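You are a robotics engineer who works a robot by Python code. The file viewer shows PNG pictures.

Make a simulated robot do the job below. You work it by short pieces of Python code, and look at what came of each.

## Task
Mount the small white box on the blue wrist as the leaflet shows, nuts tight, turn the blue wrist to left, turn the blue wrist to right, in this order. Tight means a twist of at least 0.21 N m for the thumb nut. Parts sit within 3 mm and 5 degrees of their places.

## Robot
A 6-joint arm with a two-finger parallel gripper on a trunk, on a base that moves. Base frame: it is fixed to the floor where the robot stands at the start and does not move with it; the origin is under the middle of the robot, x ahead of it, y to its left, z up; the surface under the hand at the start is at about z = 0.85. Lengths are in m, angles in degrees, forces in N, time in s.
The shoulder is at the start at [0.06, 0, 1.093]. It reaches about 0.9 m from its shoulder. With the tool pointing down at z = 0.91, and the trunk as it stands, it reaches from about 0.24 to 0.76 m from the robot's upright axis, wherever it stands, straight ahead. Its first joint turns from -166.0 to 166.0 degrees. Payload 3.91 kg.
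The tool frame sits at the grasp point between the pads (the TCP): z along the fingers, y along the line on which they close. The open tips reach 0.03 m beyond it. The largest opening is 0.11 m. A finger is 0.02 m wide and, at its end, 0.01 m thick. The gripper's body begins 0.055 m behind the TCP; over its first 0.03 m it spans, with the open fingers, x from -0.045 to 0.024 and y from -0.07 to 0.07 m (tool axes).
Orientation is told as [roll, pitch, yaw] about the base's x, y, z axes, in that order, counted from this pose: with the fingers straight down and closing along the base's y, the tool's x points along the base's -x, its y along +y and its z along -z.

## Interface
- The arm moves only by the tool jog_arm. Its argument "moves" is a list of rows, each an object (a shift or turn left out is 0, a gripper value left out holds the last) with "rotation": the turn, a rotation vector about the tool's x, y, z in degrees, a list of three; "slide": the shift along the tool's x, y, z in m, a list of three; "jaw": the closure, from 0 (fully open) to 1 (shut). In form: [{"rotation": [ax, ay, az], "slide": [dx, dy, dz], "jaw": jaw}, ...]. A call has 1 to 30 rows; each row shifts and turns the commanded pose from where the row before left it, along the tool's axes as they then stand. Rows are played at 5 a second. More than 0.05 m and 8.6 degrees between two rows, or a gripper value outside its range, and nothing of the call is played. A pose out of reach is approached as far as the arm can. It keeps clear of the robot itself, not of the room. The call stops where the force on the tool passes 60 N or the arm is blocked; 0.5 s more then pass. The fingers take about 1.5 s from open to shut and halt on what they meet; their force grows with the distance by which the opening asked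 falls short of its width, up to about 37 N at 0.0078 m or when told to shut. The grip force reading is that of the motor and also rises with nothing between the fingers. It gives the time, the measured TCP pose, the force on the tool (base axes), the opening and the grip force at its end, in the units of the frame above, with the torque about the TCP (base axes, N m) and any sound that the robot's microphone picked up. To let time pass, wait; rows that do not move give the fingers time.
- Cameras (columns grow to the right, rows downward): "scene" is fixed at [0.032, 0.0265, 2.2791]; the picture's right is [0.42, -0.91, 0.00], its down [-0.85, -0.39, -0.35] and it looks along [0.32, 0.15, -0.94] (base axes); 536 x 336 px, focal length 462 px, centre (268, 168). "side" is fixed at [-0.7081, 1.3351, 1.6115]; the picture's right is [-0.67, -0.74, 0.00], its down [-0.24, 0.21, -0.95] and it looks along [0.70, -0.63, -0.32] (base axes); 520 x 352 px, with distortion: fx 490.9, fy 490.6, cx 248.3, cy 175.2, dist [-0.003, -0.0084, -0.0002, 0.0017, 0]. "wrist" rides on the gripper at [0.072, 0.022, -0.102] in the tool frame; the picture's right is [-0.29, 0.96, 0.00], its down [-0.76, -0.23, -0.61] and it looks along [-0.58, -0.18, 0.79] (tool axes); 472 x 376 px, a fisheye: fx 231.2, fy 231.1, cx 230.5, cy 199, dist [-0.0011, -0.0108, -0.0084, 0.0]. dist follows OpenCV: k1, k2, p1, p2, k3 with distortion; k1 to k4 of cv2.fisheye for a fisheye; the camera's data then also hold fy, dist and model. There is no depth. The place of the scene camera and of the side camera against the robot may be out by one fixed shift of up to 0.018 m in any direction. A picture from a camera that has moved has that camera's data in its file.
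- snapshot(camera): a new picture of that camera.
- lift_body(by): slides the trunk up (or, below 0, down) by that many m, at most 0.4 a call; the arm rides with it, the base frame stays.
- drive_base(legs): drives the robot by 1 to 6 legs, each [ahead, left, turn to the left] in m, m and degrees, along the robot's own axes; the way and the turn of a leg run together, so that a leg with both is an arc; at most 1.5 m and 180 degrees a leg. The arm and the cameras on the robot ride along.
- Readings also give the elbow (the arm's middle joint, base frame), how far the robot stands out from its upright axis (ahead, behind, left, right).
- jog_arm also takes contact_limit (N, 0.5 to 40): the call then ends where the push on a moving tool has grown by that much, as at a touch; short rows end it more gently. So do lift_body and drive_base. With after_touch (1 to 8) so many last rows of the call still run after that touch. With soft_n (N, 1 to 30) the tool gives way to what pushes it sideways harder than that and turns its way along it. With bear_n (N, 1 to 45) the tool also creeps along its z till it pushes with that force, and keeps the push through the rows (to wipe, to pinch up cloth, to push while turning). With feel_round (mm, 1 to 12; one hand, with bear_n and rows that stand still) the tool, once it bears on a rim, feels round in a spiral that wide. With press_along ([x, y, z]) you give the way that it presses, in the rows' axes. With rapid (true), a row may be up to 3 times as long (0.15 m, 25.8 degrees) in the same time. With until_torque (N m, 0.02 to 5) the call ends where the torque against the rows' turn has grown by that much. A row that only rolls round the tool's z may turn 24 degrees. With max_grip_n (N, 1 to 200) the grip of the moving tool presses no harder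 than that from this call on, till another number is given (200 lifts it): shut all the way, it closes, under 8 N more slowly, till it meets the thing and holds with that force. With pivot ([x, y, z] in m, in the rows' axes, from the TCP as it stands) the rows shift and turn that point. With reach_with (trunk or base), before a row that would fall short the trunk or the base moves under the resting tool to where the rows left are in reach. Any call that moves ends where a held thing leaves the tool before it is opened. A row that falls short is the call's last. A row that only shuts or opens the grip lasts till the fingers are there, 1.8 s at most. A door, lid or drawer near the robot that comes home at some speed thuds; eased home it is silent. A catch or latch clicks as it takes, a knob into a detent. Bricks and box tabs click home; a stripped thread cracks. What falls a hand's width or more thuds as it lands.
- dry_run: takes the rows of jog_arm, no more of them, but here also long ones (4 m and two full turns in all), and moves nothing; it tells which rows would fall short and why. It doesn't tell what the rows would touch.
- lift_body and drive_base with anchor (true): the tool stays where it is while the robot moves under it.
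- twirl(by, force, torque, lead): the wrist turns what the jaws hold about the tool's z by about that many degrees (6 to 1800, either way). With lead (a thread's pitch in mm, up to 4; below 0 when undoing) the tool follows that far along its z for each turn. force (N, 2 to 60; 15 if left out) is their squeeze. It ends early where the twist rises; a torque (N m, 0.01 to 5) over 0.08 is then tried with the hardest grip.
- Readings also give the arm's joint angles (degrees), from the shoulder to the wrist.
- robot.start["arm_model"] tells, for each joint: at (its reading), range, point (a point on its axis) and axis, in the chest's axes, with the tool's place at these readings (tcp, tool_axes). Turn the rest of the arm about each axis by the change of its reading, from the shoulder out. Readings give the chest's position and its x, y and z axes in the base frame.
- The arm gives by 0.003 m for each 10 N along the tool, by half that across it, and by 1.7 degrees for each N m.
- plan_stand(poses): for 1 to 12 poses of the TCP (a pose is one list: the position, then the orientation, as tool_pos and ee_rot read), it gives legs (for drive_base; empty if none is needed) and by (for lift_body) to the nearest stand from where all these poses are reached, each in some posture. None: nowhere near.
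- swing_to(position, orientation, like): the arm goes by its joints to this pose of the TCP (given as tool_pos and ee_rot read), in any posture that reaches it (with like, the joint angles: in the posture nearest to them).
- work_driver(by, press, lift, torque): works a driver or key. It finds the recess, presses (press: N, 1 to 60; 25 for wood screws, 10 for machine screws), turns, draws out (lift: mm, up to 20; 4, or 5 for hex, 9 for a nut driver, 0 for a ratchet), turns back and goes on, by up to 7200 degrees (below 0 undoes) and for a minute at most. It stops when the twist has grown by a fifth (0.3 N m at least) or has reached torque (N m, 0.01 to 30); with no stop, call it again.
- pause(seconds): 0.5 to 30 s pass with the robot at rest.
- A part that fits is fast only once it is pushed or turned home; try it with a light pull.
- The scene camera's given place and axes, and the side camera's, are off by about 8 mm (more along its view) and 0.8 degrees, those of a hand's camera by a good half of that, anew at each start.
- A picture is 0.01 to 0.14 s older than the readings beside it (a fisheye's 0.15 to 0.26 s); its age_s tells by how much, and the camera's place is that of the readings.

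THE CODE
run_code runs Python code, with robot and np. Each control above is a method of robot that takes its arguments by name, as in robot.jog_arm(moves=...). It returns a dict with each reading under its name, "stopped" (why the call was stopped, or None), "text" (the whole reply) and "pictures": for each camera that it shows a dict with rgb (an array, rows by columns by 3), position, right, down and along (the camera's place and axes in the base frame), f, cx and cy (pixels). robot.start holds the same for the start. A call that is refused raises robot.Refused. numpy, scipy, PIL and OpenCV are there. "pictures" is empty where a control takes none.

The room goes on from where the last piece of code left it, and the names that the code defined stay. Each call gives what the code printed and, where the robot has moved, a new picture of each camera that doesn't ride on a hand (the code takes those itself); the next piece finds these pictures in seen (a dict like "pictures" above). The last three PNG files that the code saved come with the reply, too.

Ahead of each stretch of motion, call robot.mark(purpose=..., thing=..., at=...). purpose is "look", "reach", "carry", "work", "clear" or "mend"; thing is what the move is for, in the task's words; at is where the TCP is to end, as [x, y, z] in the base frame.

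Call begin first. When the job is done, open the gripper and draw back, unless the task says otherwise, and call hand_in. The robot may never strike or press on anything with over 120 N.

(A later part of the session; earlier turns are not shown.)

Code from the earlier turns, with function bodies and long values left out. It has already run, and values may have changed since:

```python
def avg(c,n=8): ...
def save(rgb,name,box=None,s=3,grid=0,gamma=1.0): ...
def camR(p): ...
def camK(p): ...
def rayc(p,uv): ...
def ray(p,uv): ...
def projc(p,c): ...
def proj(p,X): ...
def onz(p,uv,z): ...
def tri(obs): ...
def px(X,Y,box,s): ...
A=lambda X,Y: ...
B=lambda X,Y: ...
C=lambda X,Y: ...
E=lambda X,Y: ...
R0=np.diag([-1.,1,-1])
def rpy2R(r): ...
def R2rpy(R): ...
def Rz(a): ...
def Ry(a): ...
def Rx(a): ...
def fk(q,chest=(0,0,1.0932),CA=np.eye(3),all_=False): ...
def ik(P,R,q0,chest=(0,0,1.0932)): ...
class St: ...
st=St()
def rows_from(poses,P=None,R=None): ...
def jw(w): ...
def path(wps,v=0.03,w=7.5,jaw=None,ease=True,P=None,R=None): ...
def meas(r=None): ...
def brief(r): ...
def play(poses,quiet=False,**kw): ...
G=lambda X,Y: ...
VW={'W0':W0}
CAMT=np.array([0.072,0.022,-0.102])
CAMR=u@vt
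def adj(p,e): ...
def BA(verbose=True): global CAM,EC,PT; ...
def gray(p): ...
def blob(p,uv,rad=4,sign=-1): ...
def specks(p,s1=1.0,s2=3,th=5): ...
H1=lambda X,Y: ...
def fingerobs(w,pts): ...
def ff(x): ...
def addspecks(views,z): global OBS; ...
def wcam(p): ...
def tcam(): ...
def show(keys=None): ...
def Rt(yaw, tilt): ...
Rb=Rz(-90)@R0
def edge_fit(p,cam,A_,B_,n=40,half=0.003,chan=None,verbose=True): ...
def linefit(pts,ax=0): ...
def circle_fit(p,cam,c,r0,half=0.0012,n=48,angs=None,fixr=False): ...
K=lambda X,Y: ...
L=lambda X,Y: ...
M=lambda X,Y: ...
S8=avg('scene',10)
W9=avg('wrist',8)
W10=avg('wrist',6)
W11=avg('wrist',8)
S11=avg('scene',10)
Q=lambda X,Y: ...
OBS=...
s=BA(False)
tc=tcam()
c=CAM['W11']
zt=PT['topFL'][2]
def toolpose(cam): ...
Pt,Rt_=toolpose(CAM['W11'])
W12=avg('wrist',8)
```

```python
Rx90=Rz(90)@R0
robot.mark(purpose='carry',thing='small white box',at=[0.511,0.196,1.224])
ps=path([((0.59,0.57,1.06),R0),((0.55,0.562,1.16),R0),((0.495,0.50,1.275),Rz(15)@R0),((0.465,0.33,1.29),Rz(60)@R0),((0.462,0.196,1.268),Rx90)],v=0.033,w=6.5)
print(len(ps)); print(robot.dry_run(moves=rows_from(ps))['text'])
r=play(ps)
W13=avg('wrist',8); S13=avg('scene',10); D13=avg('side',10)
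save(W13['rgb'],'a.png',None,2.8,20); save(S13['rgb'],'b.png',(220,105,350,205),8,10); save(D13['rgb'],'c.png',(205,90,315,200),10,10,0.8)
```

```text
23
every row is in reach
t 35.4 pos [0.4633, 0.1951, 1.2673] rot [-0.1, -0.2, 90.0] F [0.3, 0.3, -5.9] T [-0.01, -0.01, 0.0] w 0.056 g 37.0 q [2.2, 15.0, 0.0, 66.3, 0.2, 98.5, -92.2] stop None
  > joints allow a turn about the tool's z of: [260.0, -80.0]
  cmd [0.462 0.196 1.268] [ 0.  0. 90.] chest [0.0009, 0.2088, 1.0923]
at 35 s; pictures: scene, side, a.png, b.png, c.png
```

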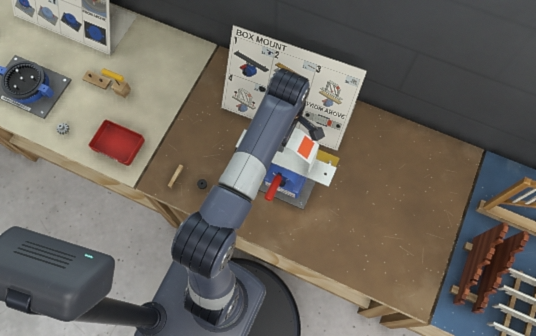

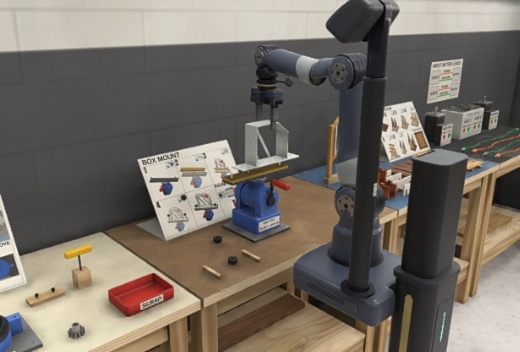

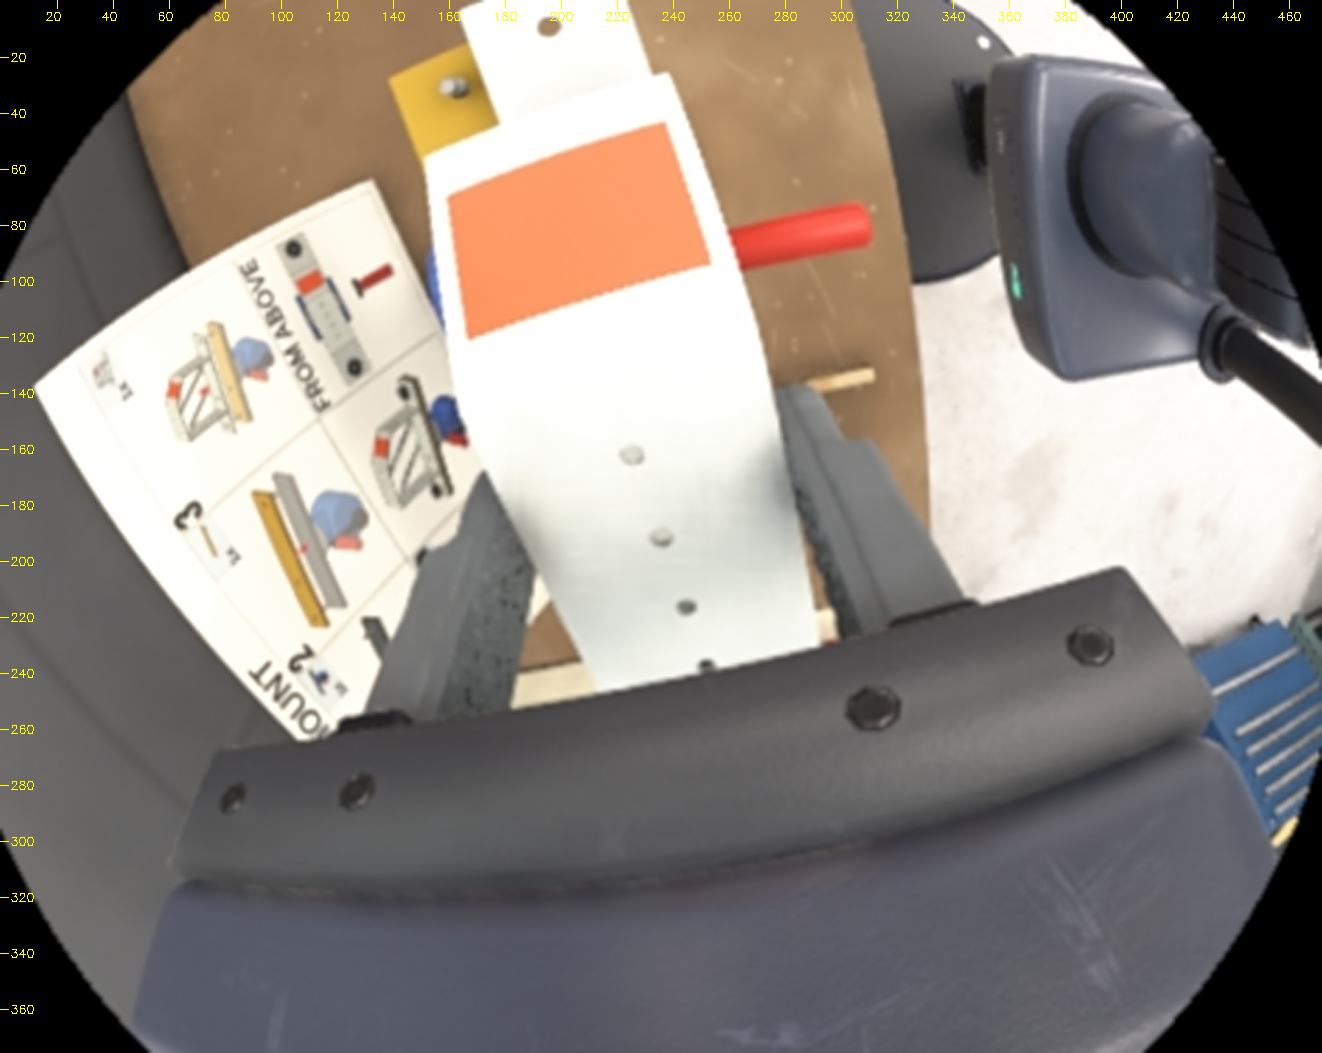

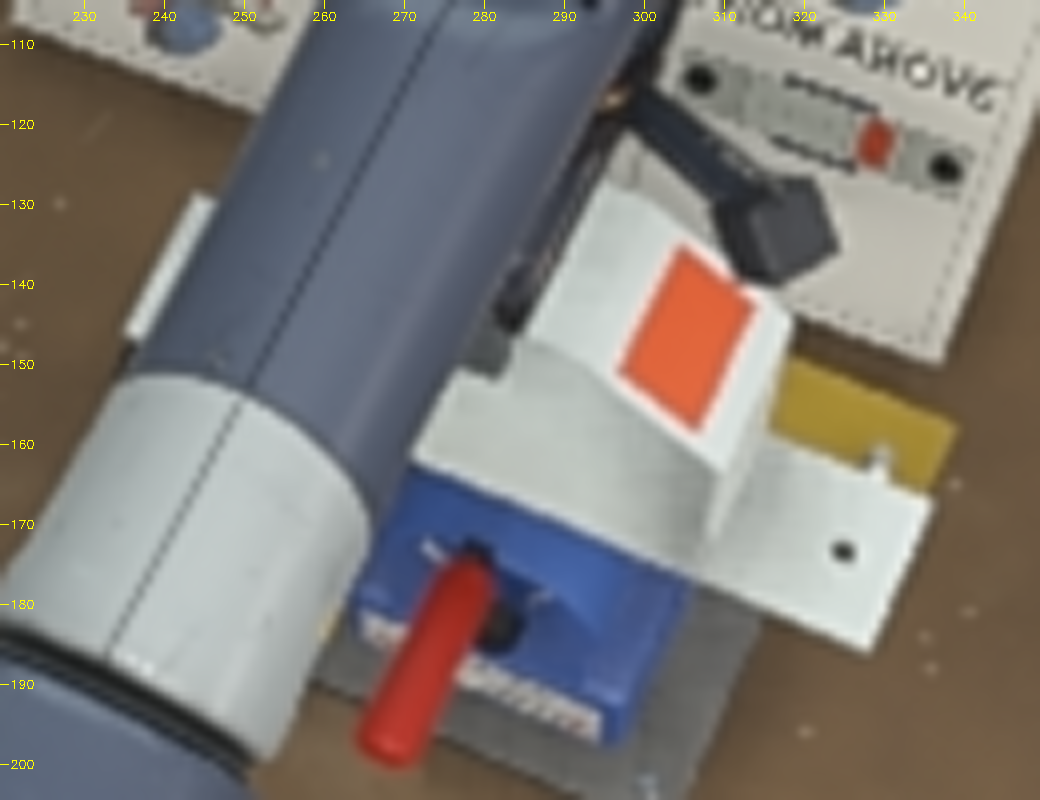

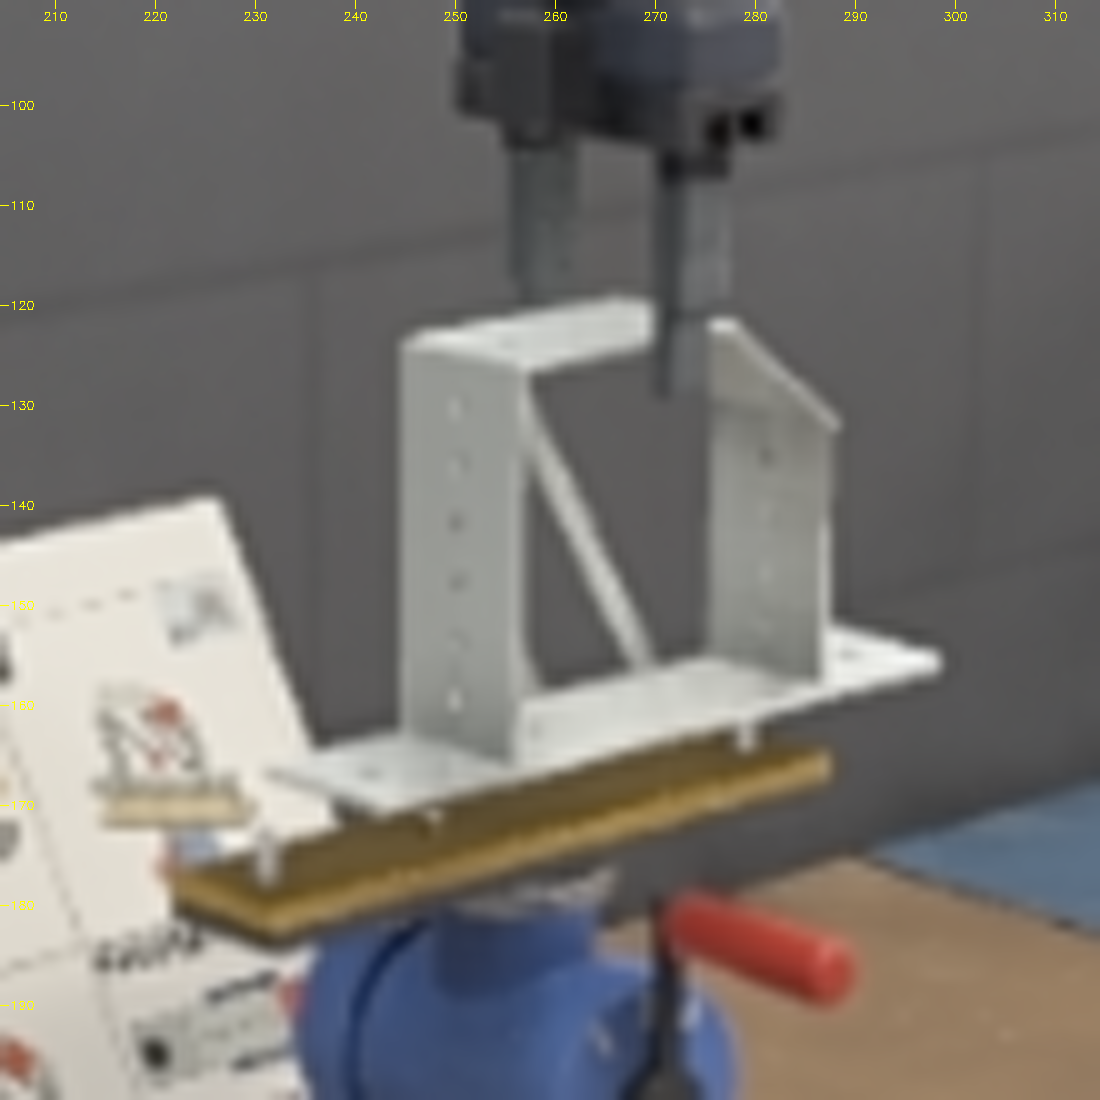

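```python
save(W13['rgb'],'a.png',(130,0,240,70),11,10)
tc=tcam()
for W in (W12,W13):
    print(circle_fit(W,tc,(0.120,0,0.145),0.004,half=0.002), linefit(edge_fit(W,tc,(-0.015,0.028,0.009),(-0.05,0.028,0.009))),linefit(edge_fit(W,tc,(0.025,-0.028,0.009),(-0.05,-0.028,0.009))))
    print([blob(W,uv,5) for uv in [(225.5,162),(236,191.5),(245,216.5)]])
c=wcam(W13); Pt,Rt_=toolpose(c); print(Pt,R2rpy(Rt_))
hb=circle_fit(W13,tc,(0.120,0,0.145),0.004,half=0.002)[0]; print('hole',Pt+Rt_@hb)
print(proj(c,PT['studRtop']),proj(c,[0.511,0.0755,1.0928]))
N=lambda X,Y:px(X,Y,(220,105),8); O=lambda X,Y:px(X,Y,(205,90),10)
print(tri([(CAM['S'],blob(S13,N(843,551),3)),(CAM['D'],O(851,654)),(c,proj(tc,hb))]))
for uv in [N(123,334),N(199,192),N(872,654),N(935,499)]: print('box',onz(CAM['S'],uv,1.1225))
for uv in [N(188,260),N(255,131),N(896,567),N(959,428)]: print('strip',onz(CAM['S'],uv,1.073))
```

```text
(array([ 0.1189, -0.0003,  0.145 ]), np.float64(0.003998637978372773), np.float64(0.062466300624790416)) at -0.0325: 0.0278 slope -0.12 deg, mad 0.05 mm at -0.0125: -0.0279 slope -0.17 deg, mad 0.06 mm
[array([224.3672, 164.3208]), array([236.5775, 193.1328]), array([244.4624, 216.2877])]
(array([ 0.1189, -0.0002,  0.145 ]), np.float64(0.004043946461956919), np.float64(0.06017192449306666)) at -0.0325: 0.0279 slope 0.15 deg, mad 0.10 mm at -0.0125: -0.0279 slope -0.24 deg, mad 0.09 mm
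[array([225.6841, 162.5951]), array([236.0788, 192.864 ]), array([244.7931, 216.4274])]
[0.4632 0.1929 1.2679] [-0.0103 -0.208  89.9315]
hole [0.4633 0.0746 1.1224]
[158.9908  30.0123] [159.3601  28.8429]
(array([0.4627, 0.0738, 1.1214]), [array([0., 0.]), array([-0.3,  0. ]), array([ 0.6, -0.7])])
box [0.433  0.3238 1.1225]
box [0.491  0.3235 1.1225]
box [0.4334 0.052  1.1225]
box [0.4919 0.0536 1.1225]
strip [0.4853 0.3283 1.073 ]
strip [0.5408 0.3286 1.073 ]
strip [0.4831 0.0575 1.073 ]
strip [0.5396 0.057  1.073 ]
at 35 s; pictures: a.png
```

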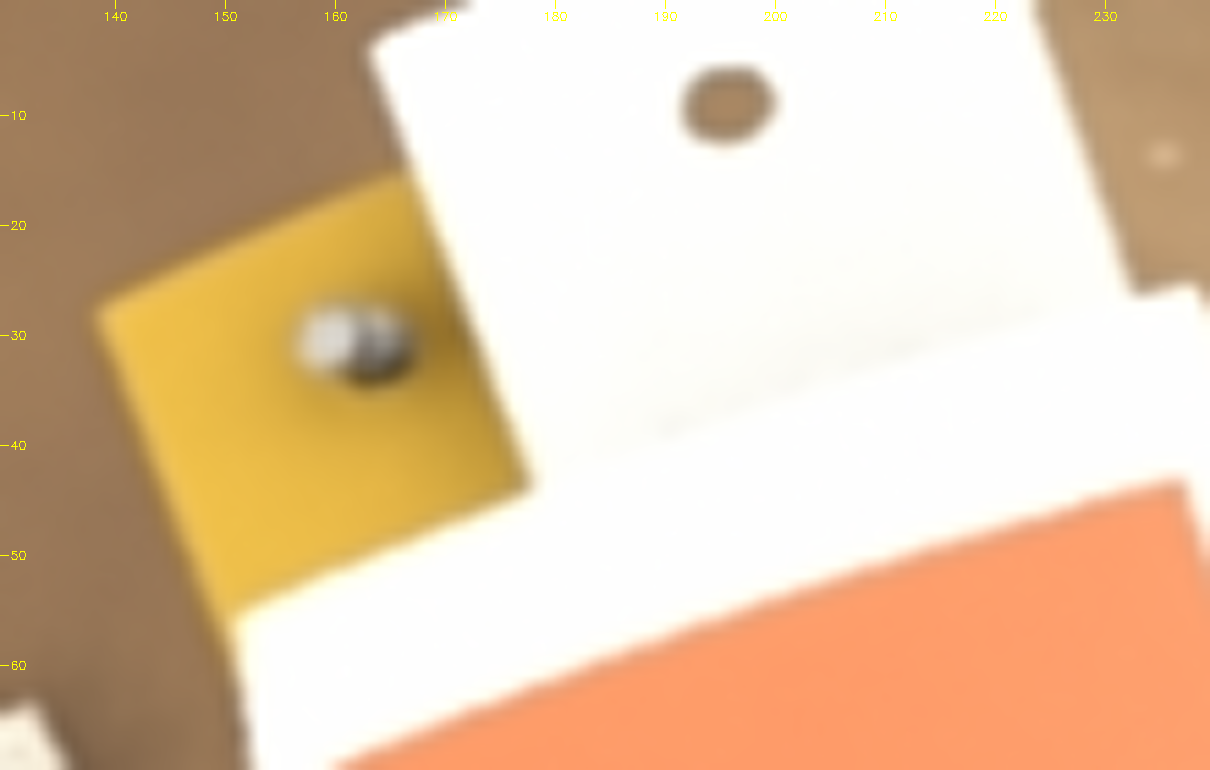

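```python
sR=onz(c,(159.4,30.5),1.0928); d=sR-(Pt+Rt_@hb); print(sR,d)
Rbx=Rz(89.9)@R0
tg=st.P+np.array([d[0]+0.0002,d[1],-0.0185])
r=play(path([(tg+[-0.012,0,0.007],Rbx),(tg,Rbx)],v=0.025))
W14=avg('wrist',10); S14=avg('scene',10); D14=avg('side',12)
save(W14['rgb'],'a.png',(160,0,240,50),14,10,1.5); save(S14['rgb'],'b.png',(220,105,350,205),8,10); save(D14['rgb'],'c.png',(210,145,300,195),14,10,1.0)
c=wcam(W14); Pt,Rt_=toolpose(c); print(Pt,R2rpy(Rt_),Pt+Rt_@hb)
print(proj(tc,hb),proj(tc,hb+[0,0,0.006]),proj(tc,hb+[0,0,0.011]))
```

```text
[0.5116 0.0775 1.0928] [ 0.0483  0.0029 -0.0296]
t 37.0 pos [0.5127, 0.1981, 1.2481] rot [-0.1, -0.2, 89.9] F [0.1, -0.7, -4.9] T [0.0, 0.02, -0.03] w 0.056 g 36.8 q [1.5, 22.9, 0.0, 59.5, 0.2, 97.5, -91.4] stop None
  > joints allow a turn about the tool's z of: [260.0, -80.0]
  cmd [0.5105 0.1989 1.2495] [ 0.   0.  89.9] chest [0.0011, 0.2088, 1.0923]
[0.5114 0.198  1.2496] [-0.0227 -0.3278 89.9053] [0.5114 0.0799 1.1039]
[195.6513   9.0227] [196.4658   9.9165] [197.1158  10.6324]
at 37 s; pictures: scene, side, a.png, b.png, c.png
```

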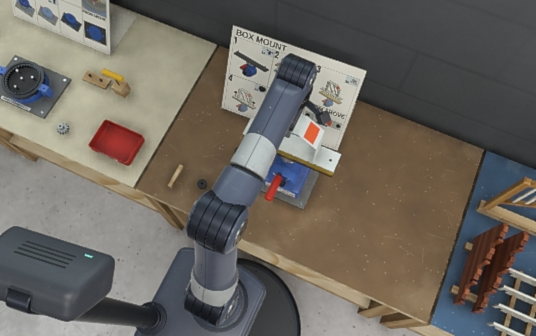

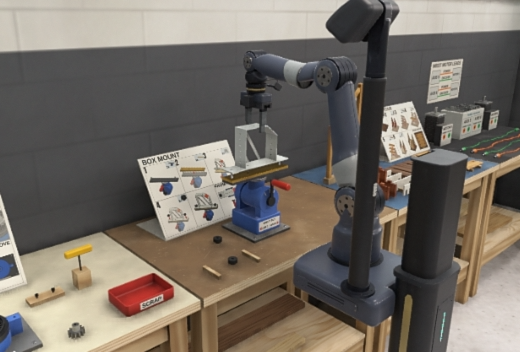

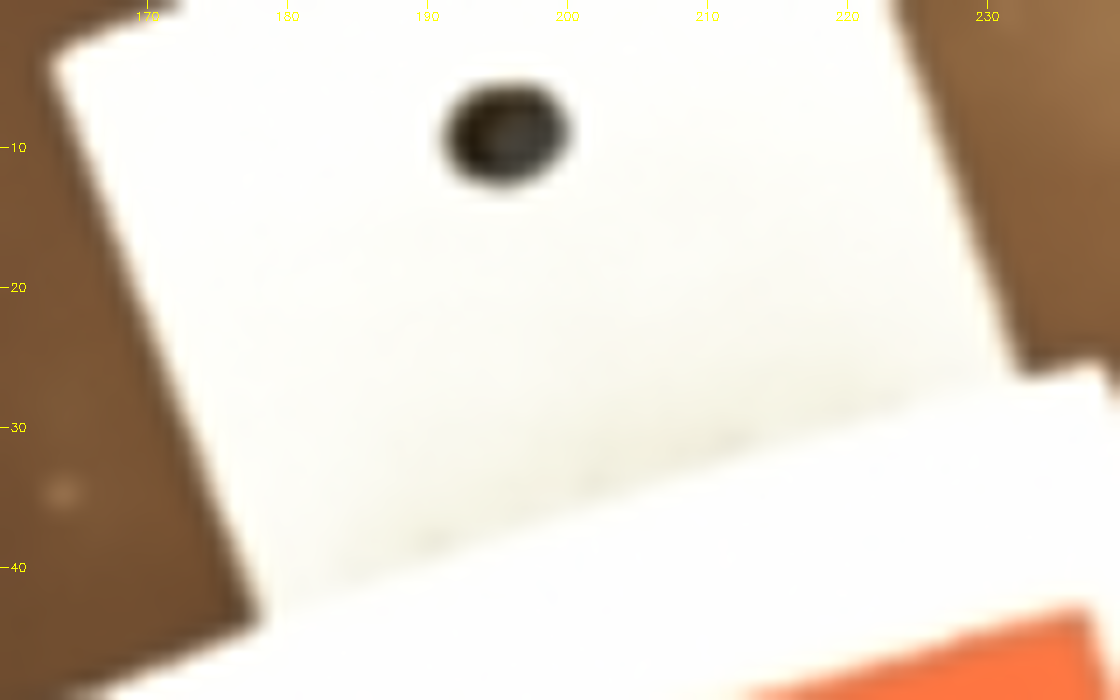

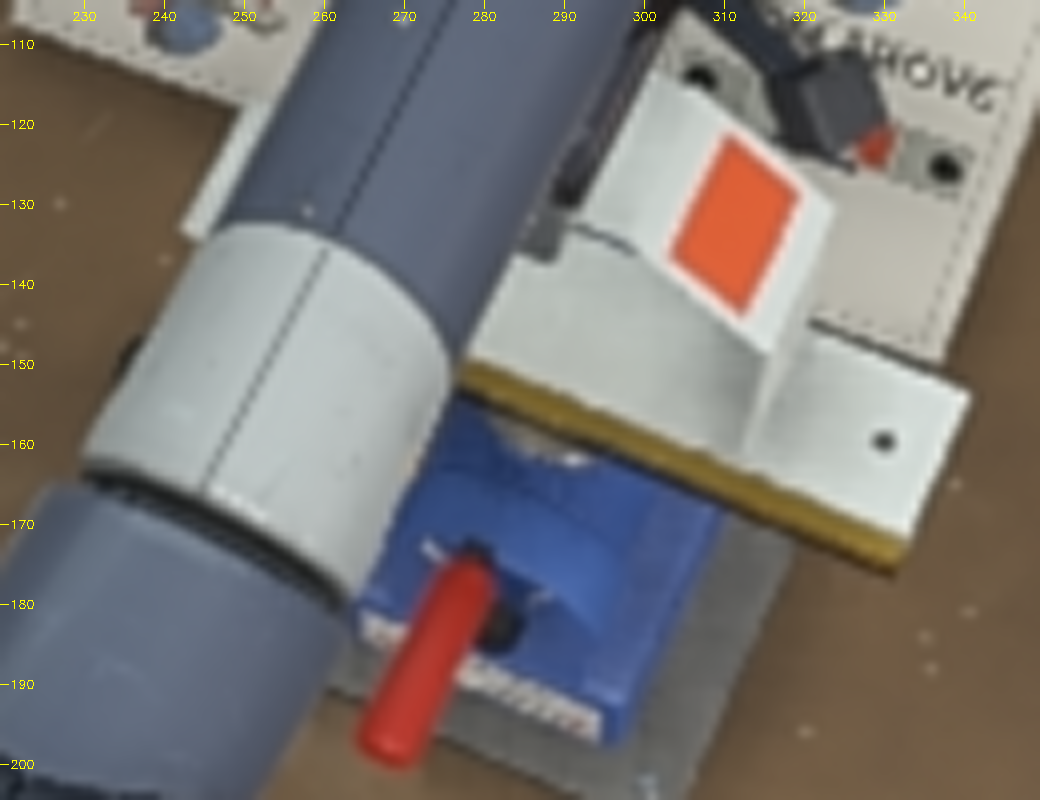

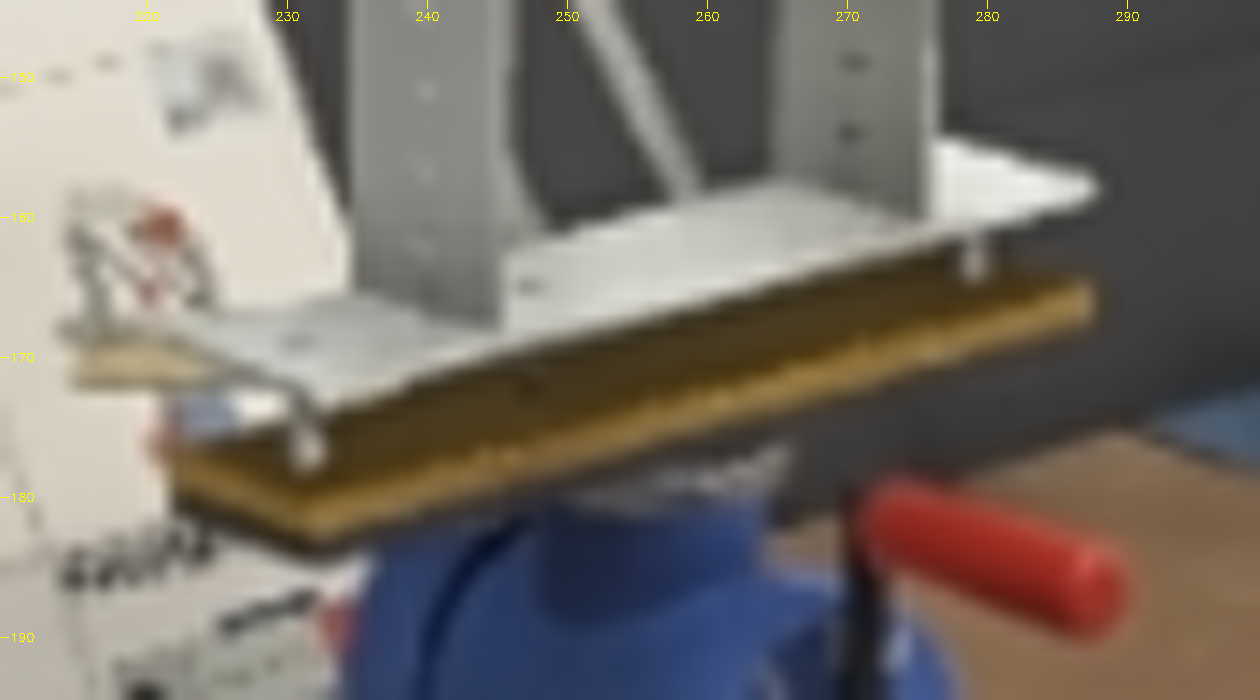

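```python
W14=avg('wrist',20)
g=np.clip((W14['rgb']-50)*3.5,0,255); save(g,'a.png',(184,0,208,20),40,2)
print(np.round(W14['rgb'][4:15,190:202,2]).astype(int))
print(blob(S14,(330,159.5),3),blob(S8,(330,159.5),3),onz(CAM['S'],blob(S14,(330,159.5),3),1.1035),onz(CAM['S'],blob(S8,(330,159.5),3),1.1035))
cS=CAM['S']
for nm,S,z in (('box',S14,1.1035),('strip hover',S8,1.1035)):
    print(nm,linefit(edge_fit(S,cS,(0.486,0.327,z),(0.53,0.327,z),half=0.006)),linefit(edge_fit(S,cS,(0.486,0.057,z),(0.535,0.057,z),half=0.006)))
    print('   ',linefit(edge_fit(S,cS,(0.482,0.321,z),(0.482,0.324,z),half=0.006),1),linefit(edge_fit(S,cS,(0.482,0.06,z),(0.482,0.2,z),half=0.006),1))
for uv in [(230.8,169),(247.3,165)]: b=blob(D14,uv,2); print(b)
for k in ['studLtop','pintop']: print(proj(CAM['D'],[*PT[k][:2],1.1035]))
```

```text
[[254 254 254 254 254 253 254 254 254 254 254 254]
 [254 254 254 254 249 242 238 238 248 254 254 254]
 [254 254 249 205 158 135 130 132 160 221 253 254]
 [254 252 196 123  75  61  70  73  88 155 234 254]
 [254 233 142  69  50  60  78  83  84 118 197 253]
 [254 210 109  47  54  77  89  92  91 109 181 251]
 [254 212 114  49  56  84  95  95  97 130 202 252]
 [254 235 155  78  57  77  91  98 123 180 239 253]
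 [254 252 213 154 122 112 120 146 188 238 253 253]
 [254 253 251 239 222 206 209 232 248 253 252 252]
 [253 253 252 252 252 251 250 252 252 252 252 252]]
[330.0281 159.737 ] [330.0071 159.4626] [0.5115 0.0773 1.1035] [0.5122 0.0776 1.1035]
box at 0.5080: 0.3280 slope -0.08 deg, mad 0.19 mm at 0.5105: 0.0569 slope -0.12 deg, mad 0.16 mm
    at 0.3225: 0.4819 slope 13.06 deg, mad 0.07 mm at 0.1300: 0.4823 slope -0.31 deg, mad 0.23 mm
strip hover at 0.5080: 0.3277 slope 0.59 deg, mad 0.23 mm at 0.5105: 0.0573 slope -0.72 deg, mad 0.26 mm
    at 0.3225: 0.4841 slope 3.37 deg, mad 0.11 mm at 0.1300: 0.4826 slope -0.15 deg, mad 0.33 mm
[231.3807 168.3184]
[247.1405 165.    ]
[231.3853 169.3946]
[247.6434 165.1834]
at 37 s; pictures: a.png
```

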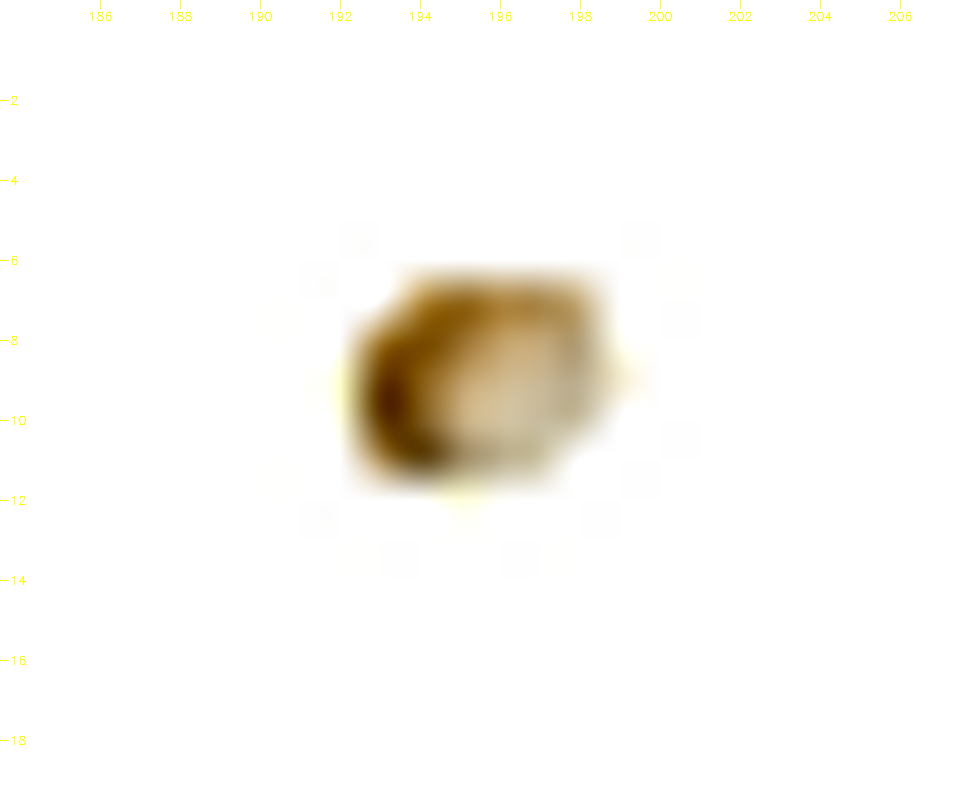

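```python
Rbx=Rz(89.68)@R0
p0=st.P+[0.0005,-0.0003,0]
r=play([(p0-[0,0,dz],Rbx) for dz in (0.002,0.005,0.008,0.012,0.016,0.020,0.023,0.025,0.027,0.029)],contact_limit=6)
W15=avg('wrist',10); D15=avg('side',10)
save(W15['rgb'],'a.png',(160,0,240,50),12,10,1.5); save(D15['rgb'],'c.png',(210,145,300,195),14,10,1.0)
print(toolpose(wcam(W15))[0])
```

```text
t 39.6 pos [0.5138, 0.198, 1.2236] rot [0.2, 0.0, 89.8] F [0.4, 0.6, -4.7] T [-0.09, -0.01, -0.03] w 0.056 g 36.8 q [1.4, 23.0, 0.0, 63.5, 0.0, 93.5, -91.3] stop stopped in row 10: the force on the tool changed by as much as was asked; the commanded pose now lies on the row's line, as far along as the tool got
  > joints allow a turn about the tool's z of: [260.0, -80.0]
  > stopped in row 10: the force on the tool changed by as much as was asked; the commanded pose now lies on the row's line, as far along as the tool got
  cmd [0.5138 0.198  1.2236] [ 0.2  0.  89.8] chest [0.001, 0.2088, 1.0922]
[0.5118 0.198  1.2238]
at 40 s; pictures: scene, side, a.png, c.png
```

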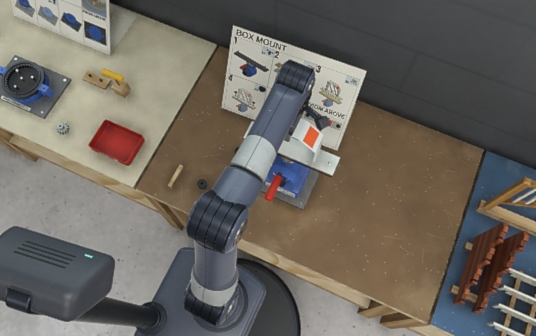

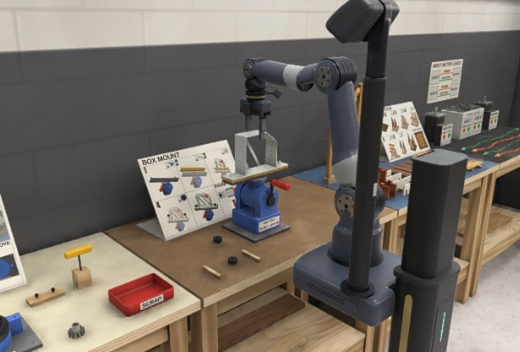

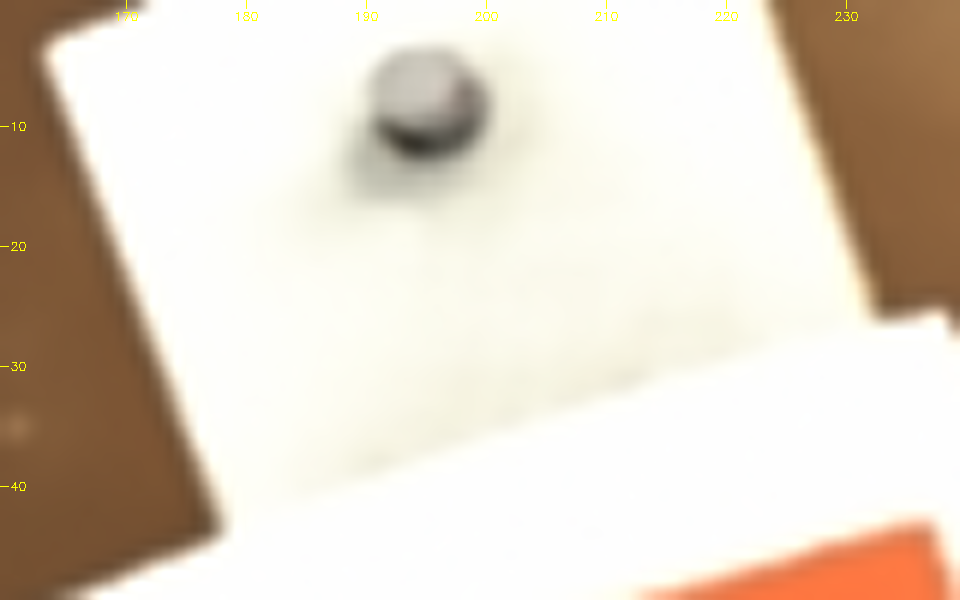

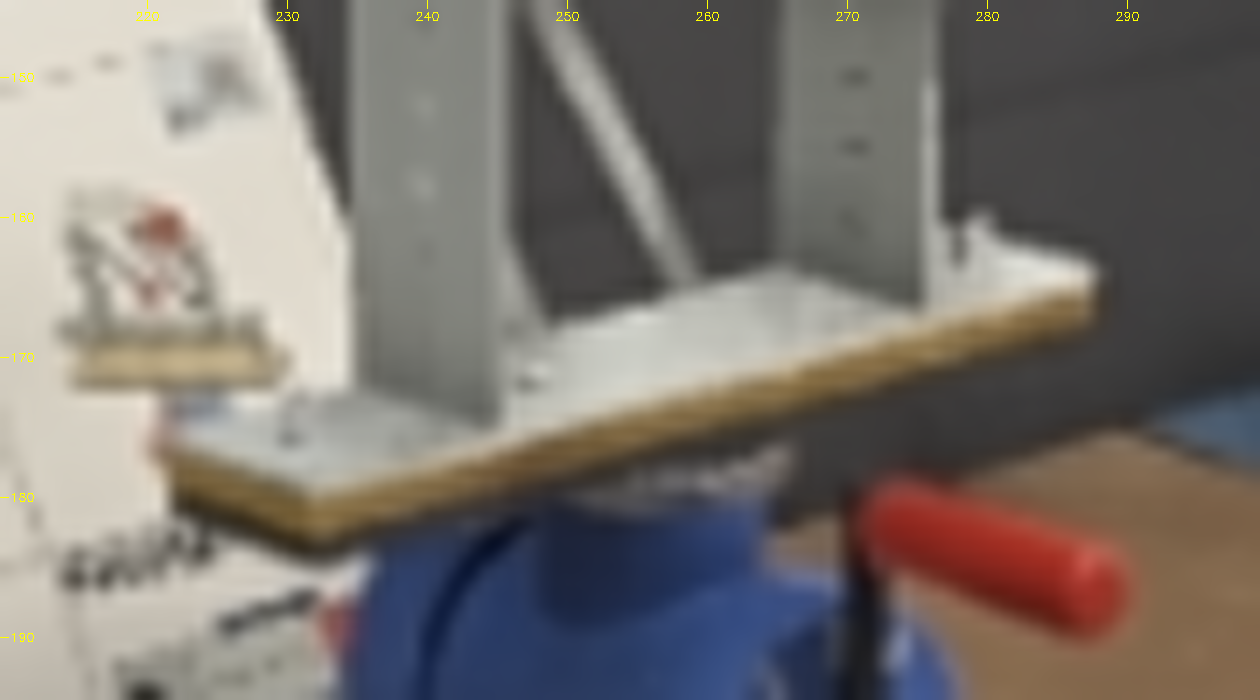

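```python
def boxpts(x,y,z,d=0.006):
    g=[np.linspace(a,b,max(2,int(np.ceil((b-a)/d))+1)) for a,b in (x,y,z)]
    P=np.stack(np.meshgrid(*g,indexing='ij'),-1); m=np.ones(P.shape[:3],bool); m[1:-1,1:-1,1:-1]=False
    return P[m]
def cylpts(r,z,d=0.008):
    return np.array([[r*np.cos(a),r*np.sin(a),zz] for a in np.linspace(0,6.283,32) for zz in np.arange(z[0],z[1]+1e-6,d)])
def gparts(w):
    cam=boxpts((-.016,.016),(-.016,.016),(-.03,.004))@CAMR.T+CAMT
    return {'tips':np.vstack([boxpts((-.011,.011),(w/2,w/2+.011),(0.0,.03),.004),boxpts((-.011,.011),(-w/2-.011,-w/2),(0.0,.03),.004)]),
     'fing':np.vstack([boxpts((-.013,.013),(w/2,w/2+.02),(-.055,.005)),boxpts((-.013,.013),(-w/2-.02,-w/2),(-.055,.005))]),
     'body':boxpts((-.045,.026),(-.07,.07),(-.112,-.055)),'wrist':np.vstack([cylpts(.04,(-.15,-.11)),cylpts(.052,(-.25,-.15))]),'cam':cam}
def sdbox(P,lo,hi):
    q=np.maximum(np.array(lo)-P,P-np.array(hi)); return np.linalg.norm(np.maximum(q,0),axis=1)+np.minimum(q.max(1),0)
def sd_fix(P):
    b=sdbox(P,(.482,.1165,1.07),(.540,.2665,1.215))
    n=np.array([0,-0.0393,0.0495]);n/=np.linalg.norm(n)
    b=np.maximum(b,(P-[0,.1165,1.1755])@n)
    return {'box':b,'plate':sdbox(P,(.482,.056,1.055),(.541,.329,1.0785))}
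def sd_all(P):
    o=sd_fix(P)
    o['blue']=sdbox(P,(.425,.125,.85),(.59,.26,1.06)); o['handle']=sdbox(P,(.35,.177,1.04),(.445,.206,1.07)); o['table']=P[:,2]-0.85
    n=np.array([-0.87,0,0.49]); o['leaf']=np.maximum.reduce([(P-[0.63,0,0.86])@n,0.07-P[:,1],P[:,1]-0.52,P[:,2]-1.125])
    return o
CH=np.array([0.001,0.2095,1.0925])
def clear(P,R,w,q=None,skip=()):
    best=[]
    parts={k:v@R.T+P for k,v in gparts(w).items()}
    for k,X in parts.items():
        for o,d in sd_all(X).items():
            if (k,o) not in skip: best.append((round(float(d.min()),4),k,o))
    if q is not None:
        J=fk(q,CH,all_=True)[2]; X=np.vstack([np.linspace(J[4],J[5],12),np.linspace(J[3],J[4],5),np.linspace(J[1],J[3],12)])
        for o,d in sd_all(X).items(): best.append((round(float(d.min())-0.06,4),'arm',o))
    return sorted(best)
def nutgrip(tilt,h=0.0115,gap=0.004):
    t=np.radians(tilt); dn=np.array([-np.sin(t),0,np.cos(t)]); hh=np.array([np.cos(t),0,np.sin(t)])
    return hh*h+dn*(0.01*np.sin(t)+0.03*np.cos(t)+gap)   # nut's bottom centre in the tool frame
SK=(('tips','plate'),('fing','plate'),('tips','table'),('fing','table'))
for name,N_,y0 in (('L',np.array([0.511,0.3065,1.0785]),90),('R',np.array([0.5115,0.077,1.0785]),-90)):
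    for tilt in (25,32,38):
        q=[0,30,0,70,0,70,0]
        for a in (-90,-75,-60,-45,0,45,60,75,90):
            R=Rt(y0+a,tilt); q[6]=-(y0+a); P=N_-R@nutgrip(tilt)
            q,e=ik(P,R,q,CH); print(name,tilt,a,np.round(q[4:]),clear(P,R,0.042,q,SK)[:2])
```

```text
L 25 -90 [  4. 106.  10.] [(-0.0178, 'body', 'box'), (-0.001, 'fing', 'box')]
L 25 -75 [ -1. 107.  -2.] [(-0.0046, 'body', 'box'), (-0.0002, 'fing', 'box')]
L 25 -60 [ -6. 106. -15.] [(0.0033, 'fing', 'box'), (0.0066, 'body', 'box')]
L 25 -45 [-11. 103. -28.] [(0.0093, 'fing', 'box'), (0.0095, 'tips', 'box')]
L 25 0 [-23.  86. -63.] [(0.0195, 'cam', 'box'), (0.0289, 'tips', 'box')]
L 25 45 [ -26.   63. -101.] [(0.0093, 'fing', 'box'), (0.0095, 'tips', 'box')]
L 25 60 [ -24.   56. -117.] [(0.0033, 'fing', 'box'), (0.0066, 'body', 'box')]
L 25 75 [ -18.   49. -136.] [(-0.0046, 'body', 'box'), (-0.0002, 'fing', 'box')]
L 25 90 [  -9.   44. -159.] [(-0.0178, 'body', 'box'), (-0.001, 'fing', 'box')]
L 32 -90 [  6. 114.  11.] [(-0.0104, 'body', 'box'), (-0.001, 'fing', 'box')]
L 32 -75 [ -1. 115.  -2.] [(-0.0002, 'fing', 'box'), (0.001, 'body', 'box')]
L 32 -60 [ -8. 113. -15.] [(0.0034, 'fing', 'box'), (0.0054, 'tips', 'box')]
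L 32 -45 [-14. 110. -28.] [(0.0077, 'tips', 'box'), (0.0095, 'fing', 'box')]
L 32 0 [-29.  89. -60.] [(0.0263, 'tips', 'box'), (0.0321, 'cam', 'box')]
L 32 45 [-35.  62. -93.] [(0.0077, 'tips', 'box'), (0.0095, 'fing', 'box')]
L 32 60 [ -33.   52. -108.] [(0.0034, 'fing', 'box'), (0.0054, 'tips', 'box')]
L 32 75 [ -28.   42. -127.] [(-0.0002, 'fing', 'box'), (0.001, 'body', 'box')]
L 32 90 [ -15.   35. -154.] [(-0.0104, 'body', 'box'), (-0.001, 'fing', 'box')]
L 38 -90 [  7. 121.  11.] [(-0.0041, 'body', 'box'), (-0.001, 'fing', 'box')]
L 38 -75 [ -2. 122.  -3.] [(-0.0001, 'fing', 'box'), (0.005, 'tips', 'box')]
L 38 -60 [-10. 120. -16.] [(0.0036, 'fing', 'box'), (0.0045, 'tips', 'box')]
L 38 -45 [-17. 115. -28.] [(0.0063, 'tips', 'box'), (0.0097, 'fing', 'box')]
L 38 0 [-33.  92. -58.] [(0.0244, 'tips', 'box'), (0.0382, 'fing', 'box')]
L 38 45 [-43.  61. -86.] [(0.0063, 'tips', 'box'), (0.0097, 'fing', 'box')]
L 38 60 [-43.  49. -99.] [(0.0036, 'fing', 'box'), (0.0045, 'tips', 'box')]
L 38 75 [ -38.   38. -117.] [(-0.0001, 'fing', 'box'), (0.005, 'tips', 'box')]
L 38 90 [ -23.   28. -145.] [(-0.0041, 'body', 'box'), (-0.001, 'fing', 'box')]
R 25 -90 [ 12.  46. 153.] [(-0.0183, 'body', 'box'), (-0.0015, 'fing', 'box')]
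R 25 -75 [ 20.  51. 131.] [(-0.0051, 'body', 'box'), (-0.0007, 'fing', 'box')]
R 25 -60 [ 25.  58. 113.] [(0.0028, 'fing', 'box'), (0.0058, 'body', 'box')]
R 25 -45 [26. 66. 97.] [(0.0088, 'fing', 'box'), (0.009, 'tips', 'box')]
R 25 0 [22. 89. 60.] [(0.0284, 'tips', 'box'), (0.0371, 'fing', 'box')]
R 25 45 [ 10. 105.  24.] [(0.0088, 'fing', 'box'), (0.009, 'tips', 'box')]
R 25 60 [  5. 107.  12.] [(0.0028, 'fing', 'box'), (0.0062, 'tips', 'box')]
R 25 75 [ -1. 108.  -1.] [(-0.0041, 'body', 'box'), (-0.0007, 'fing', 'box')]
R 25 90 [ -6. 107. -14.] [(-0.0173, 'body', 'box'), (-0.0015, 'fing', 'box')]
R 32 -90 [ 19.  37. 146.] [(-0.0109, 'body', 'box'), (-0.0015, 'fing', 'box')]
R 32 -75 [ 29.  45. 122.] [(-0.0007, 'fing', 'box'), (0.0005, 'body', 'box')]
R 32 -60 [ 34.  55. 104.] [(0.0029, 'fing', 'box'), (0.0049, 'tips', 'box')]
R 32 -45 [35. 65. 90.] [(0.0072, 'tips', 'box'), (0.009, 'fing', 'box')]
R 32 0 [28. 92. 58.] [(0.0258, 'tips', 'box'), (0.0373, 'fing', 'box')]
R 32 45 [ 13. 112.  25.] [(0.0072, 'tips', 'box'), (0.009, 'fing', 'box')]
R 32 60 [  6. 115.  12.] [(0.0029, 'fing', 'box'), (0.0049, 'tips', 'box')]
R 32 75 [ -1. 116.  -1.] [(-0.0007, 'fing', 'box'), (0.0015, 'body', 'box')]
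R 32 90 [ -8. 115. -14.] [(-0.0099, 'body', 'box'), (-0.0015, 'fing', 'box')]
R 38 -90 [ 28.  30. 137.] [(-0.0046, 'body', 'box'), (-0.0015, 'fing', 'box')]
R 38 -75 [ 40.  41. 112.] [(-0.0006, 'fing', 'box'), (0.0045, 'tips', 'box')]
R 38 -60 [43. 53. 96.] [(0.0031, 'fing', 'box'), (0.004, 'tips', 'box')]
R 38 -45 [42. 64. 84.] [(0.0058, 'tips', 'box'), (0.0092, 'fing', 'box')]
R 38 0 [32. 95. 56.] [(0.0239, 'tips', 'box'), (0.0377, 'fing', 'box')]
R 38 45 [ 15. 118.  25.] [(0.0058, 'tips', 'box'), (0.0092, 'fing', 'box')]
R 38 60 [  8. 122.  12.] [(0.0031, 'fing', 'box'), (0.004, 'tips', 'box')]
R 38 75 [ -1. 123.  -1.] [(-0.0006, 'fing', 'box'), (0.0045, 'tips', 'box')]
R 38 90 [ -9. 121. -15.] [(-0.0036, 'body', 'box'), (-0.0015, 'fing', 'box')]
at 40 s; pictures: none, as the robot has not moved
```

```python
tc=tcam()
for uv,x in [((293.3,135),.01),((308,133),.008),((322,151.5),.008),((333,152),.008),((372,200),.008),((166.5,169),.01),((157,172),.008),((143,198),.008),((135,202),.008),((110,258),.008)]:
    o,d=ray(tc,uv); print(uv,o+d*(x-o[0])/d[0])
TILT=27; NG=nutgrip(TILT); print(NG)
st.P=np.array([0.5118,0.198,1.2238]); st.R=Rbx
NA=np.array([0.5132,0.3712,0.850]); RA=Rt(140,TILT); PA=NA-RA@NG
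pre=PA-RA[:,2]*0.045+[0,0.005,0]
wps=[((0.511,0.198,1.268),Rbx),((0.47,0.30,1.275),Rt(100,5)),((0.445,0.43,1.15),Rt(120,15)),((0.46,0.43,0.99),Rt(137,25)),(pre,RA)]
ps=path(wps,v=0.035,w=7)
q=st.last['joint angles']
for p,R,_ in ps+[(PA,RA,0)]:
    q,e=ik(p,R,q,CH); print(p,np.round(q),clear(p,R,0.075,q)[:2])
```

```text
(293.3, 135) [0.01  0.04  0.026]
(308, 133) [0.008  0.0497 0.0287]
(322, 151.5) [0.008  0.0495 0.0032]
(333, 152) [0.008  0.0545 0.0003]
(372, 200) [ 0.008   0.0554 -0.0393]
(166.5, 169) [ 0.01   -0.04    0.0261]
(157, 172) [ 0.008  -0.0493  0.0304]
(143, 198) [ 0.008  -0.0505  0.0023]
(135, 202) [ 0.008  -0.0555  0.0004]
(110, 258) [ 0.008  -0.0552 -0.0406]
[-0.0058  0.      0.0366]
[0.5117 0.198  1.2392] [  1.  23.   0.  61.  -0.  96. -91.] [(0.0077, 'tips', 'box'), (0.0207, 'fing', 'box')]
[0.5112 0.198  1.2653] [  1.  23.   0.  57.  -0. 100. -91.] [(0.0219, 'tips', 'box'), (0.046, 'fing', 'box')]
[0.5057 0.2086 1.2711] [ -0.  22.   0.  57.  -1. 101. -92.] [(0.0261, 'tips', 'box'), (0.0509, 'fing', 'box')]
[0.4907 0.2431 1.2736] [ -6.  20.   0.  59.  -3. 101. -90.] [(0.0282, 'tips', 'box'), (0.0531, 'fing', 'box')]
[0.4752 0.2833 1.2749] [-12.  18.   0.  61.  -4. 101. -87.] [(0.0321, 'tips', 'box'), (0.0566, 'fing', 'box')]
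[0.4666 0.3139 1.2733] [-17.  18.   0.  62.  -6. 100. -85.] [(0.0509, 'tips', 'box'), (0.0689, 'fing', 'box')]
[0.46   0.3452 1.2602] [-23.  18.   0.  64.  -8.  98. -84.] [(0.0763, 'tips', 'box'), (0.0866, 'fing', 'box')]
[0.454  0.3766 1.2375] [-28.  19.   0.  67. -10.  95. -82.] [(0.1012, 'tips', 'box'), (0.1051, 'fing', 'box')]
[0.4492 0.4039 1.2088] [-32.  21.   0.  70. -11.  91. -81.] [(0.1226, 'cam', 'box'), (0.1235, 'tips', 'box')]
[0.4461 0.4231 1.178 ] [-35.  23.   0.  73. -13.  86. -80.] [(0.1135, 'tips', 'plate'), (0.1188, 'cam', 'box')]
[0.445  0.43   1.1489] [-37.  24.   0.  76. -15.  82. -81.] [(0.0998, 'tips', 'plate'), (0.1147, 'cam', 'box')]
[0.4459 0.43   1.1186] [-38.  25.   0.  81. -18.  76. -81.] [(0.0867, 'tips', 'plate'), (0.0989, 'fing', 'plate')]
[0.4482 0.43   1.0844] [-38.  27.   0.  84. -21.  70. -81.] [(0.0807, 'tips', 'plate'), (0.0872, 'fing', 'plate')]
[0.4516 0.43   1.0488] [-39.  30.   0.  88. -24.  63. -81.] [(0.0811, 'tips', 'plate'), (0.0826, 'fing', 'plate')]
[0.4561 0.43   1.0142] [-40.  33.   0.  90. -28.  57. -79.] [(0.0738, 'cam', 'plate'), (0.0862, 'fing', 'plate')]
[0.4615 0.4295 0.983 ] [-40.  37.   0.  92. -32.  52. -77.] [(0.0578, 'cam', 'plate'), (0.0838, 'body', 'plate')]
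[0.4724 0.4177 0.9546] [-38.  40.   0.  93. -36.  48. -76.] [(0.0374, 'cam', 'plate'), (0.0728, 'tips', 'table')]
[0.4834 0.4035 0.9345] [-36.  43.   0.  94. -39.  44. -75.] [(0.0174, 'cam', 'plate'), (0.0527, 'tips', 'table')]
[0.4887 0.3967 0.9254] [-35.  44.   0.  94. -41.  42. -75.] [(0.0106, 'cam', 'plate'), (0.0436, 'tips', 'table')]
[0.5044 0.3786 0.8853] [-32.  49.   0.  93. -45.  37. -72.] [(0.0035, 'tips', 'table'), (0.0198, 'cam', 'plate')]
at 40 s; pictures: none, as the robot has not moved
```

```python
def gparts(w):
    cam=boxpts((-.016,.016),(-.016,.016),(-.03,.004))@CAMR.T+CAMT
    return {'tips':np.vstack([boxpts((-.01,.01),(w/2,w/2+.0105),(0.0,.03),.004),boxpts((-.01,.01),(-w/2-.0105,-w/2),(0.0,.03),.004)]),
     'fing':np.vstack([boxpts((-.011,.011),(w/2,w/2+.016),(-.055,.003)),boxpts((-.011,.011),(-w/2-.016,-w/2),(-.055,.003))]),
     'body':boxpts((-.045,.026),(-.07,.07),(-.112,-.055)),'wrist':np.vstack([cylpts(.04,(-.15,-.11)),cylpts(.052,(-.25,-.15))]),'cam':cam}
TILT=29; NG=nutgrip(TILT); print(NG)
RA=Rt(130,TILT); PA=NA-RA@NG
pre=PA+[-0.015,0.03,0.035]
wps=[((0.511,0.198,1.265),Rbx),((0.475,0.30,1.27),Rt(100,5)),((0.455,0.425,1.15),Rt(115,16)),((0.47,0.43,0.99),Rt(128,27)),(pre,RA)]
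ps=path(wps,v=0.035,w=7)
ps=[(p,R,jw(0.075 if i<4 else 0.055)) for i,(p,R,_) in enumerate(ps)]
q=st.last['joint angles']; cl=[]
for p,R,_ in ps[2:]:
    q,e=ik(p,R,q,CH); cl.append(clear(p,R,0.075,q)[0])
print(min(cl),clear(PA,RA,0.055,q)[:3])
assert min(cl)[0]>0.015
robot.mark(purpose='clear',thing='small white box',at=[0.511,0.198,1.265])
r=play([(st.P,st.R,jw(0.075))])
robot.mark(purpose='reach',thing='thumb nut',at=list(PA))
r=play(ps)
W16=avg('wrist',8); S16=avg('scene',10); D16=avg('side',10)
save(W16['rgb'],'a.png',None,2.8,20); save(S16['rgb'],'b.png',(220,85,350,205),8,10); save(D16['rgb'],'c.png',(170,120,310,260),8,10,0.8)
```

```text
[-0.007   0.      0.0363]
(0.0224, 'tips', 'box') [(0.004, 'tips', 'table'), (0.0201, 'cam', 'plate'), (0.0271, 'fing', 'table')]
t 40.2 pos [0.5138, 0.1981, 1.2232] rot [0.2, 0.0, 89.8] F [-1.0, -0.1, 0.4] T [0.0, 0.0, -0.01] w 0.0747 g 0.1 q [1.4, 23.1, 0.0, 63.6, -0.1, 93.4, -91.2] stop None
  > mean force: [-0.13, 0.04, -1.48]
  > joints allow a turn about the tool's z of: [260.0, -80.0]
  cmd [0.5118 0.198  1.2238] [ 0.    0.   89.68] chest [0.0009, 0.2088, 1.0924]
t 44.4 pos [0.4919, 0.411, 0.9193] rot [0.0, 29.0, 130.0] F [0.6, 0.6, -1.1] T [-0.02, 0.01, 0.02] w 0.0547 g 0.0 q [-37.1, 47.3, 0.0, 88.5, -39.3, 49.9, -65.4] stop None
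  > joints allow a turn about the tool's z of: [230.0, -100.0]
  cmd [0.4908 0.41   0.9201] [  0.  29. 130.] chest [0.001, 0.2114, 1.0926]
at 44 s; pictures: scene, side, a.png, b.png, c.png
```

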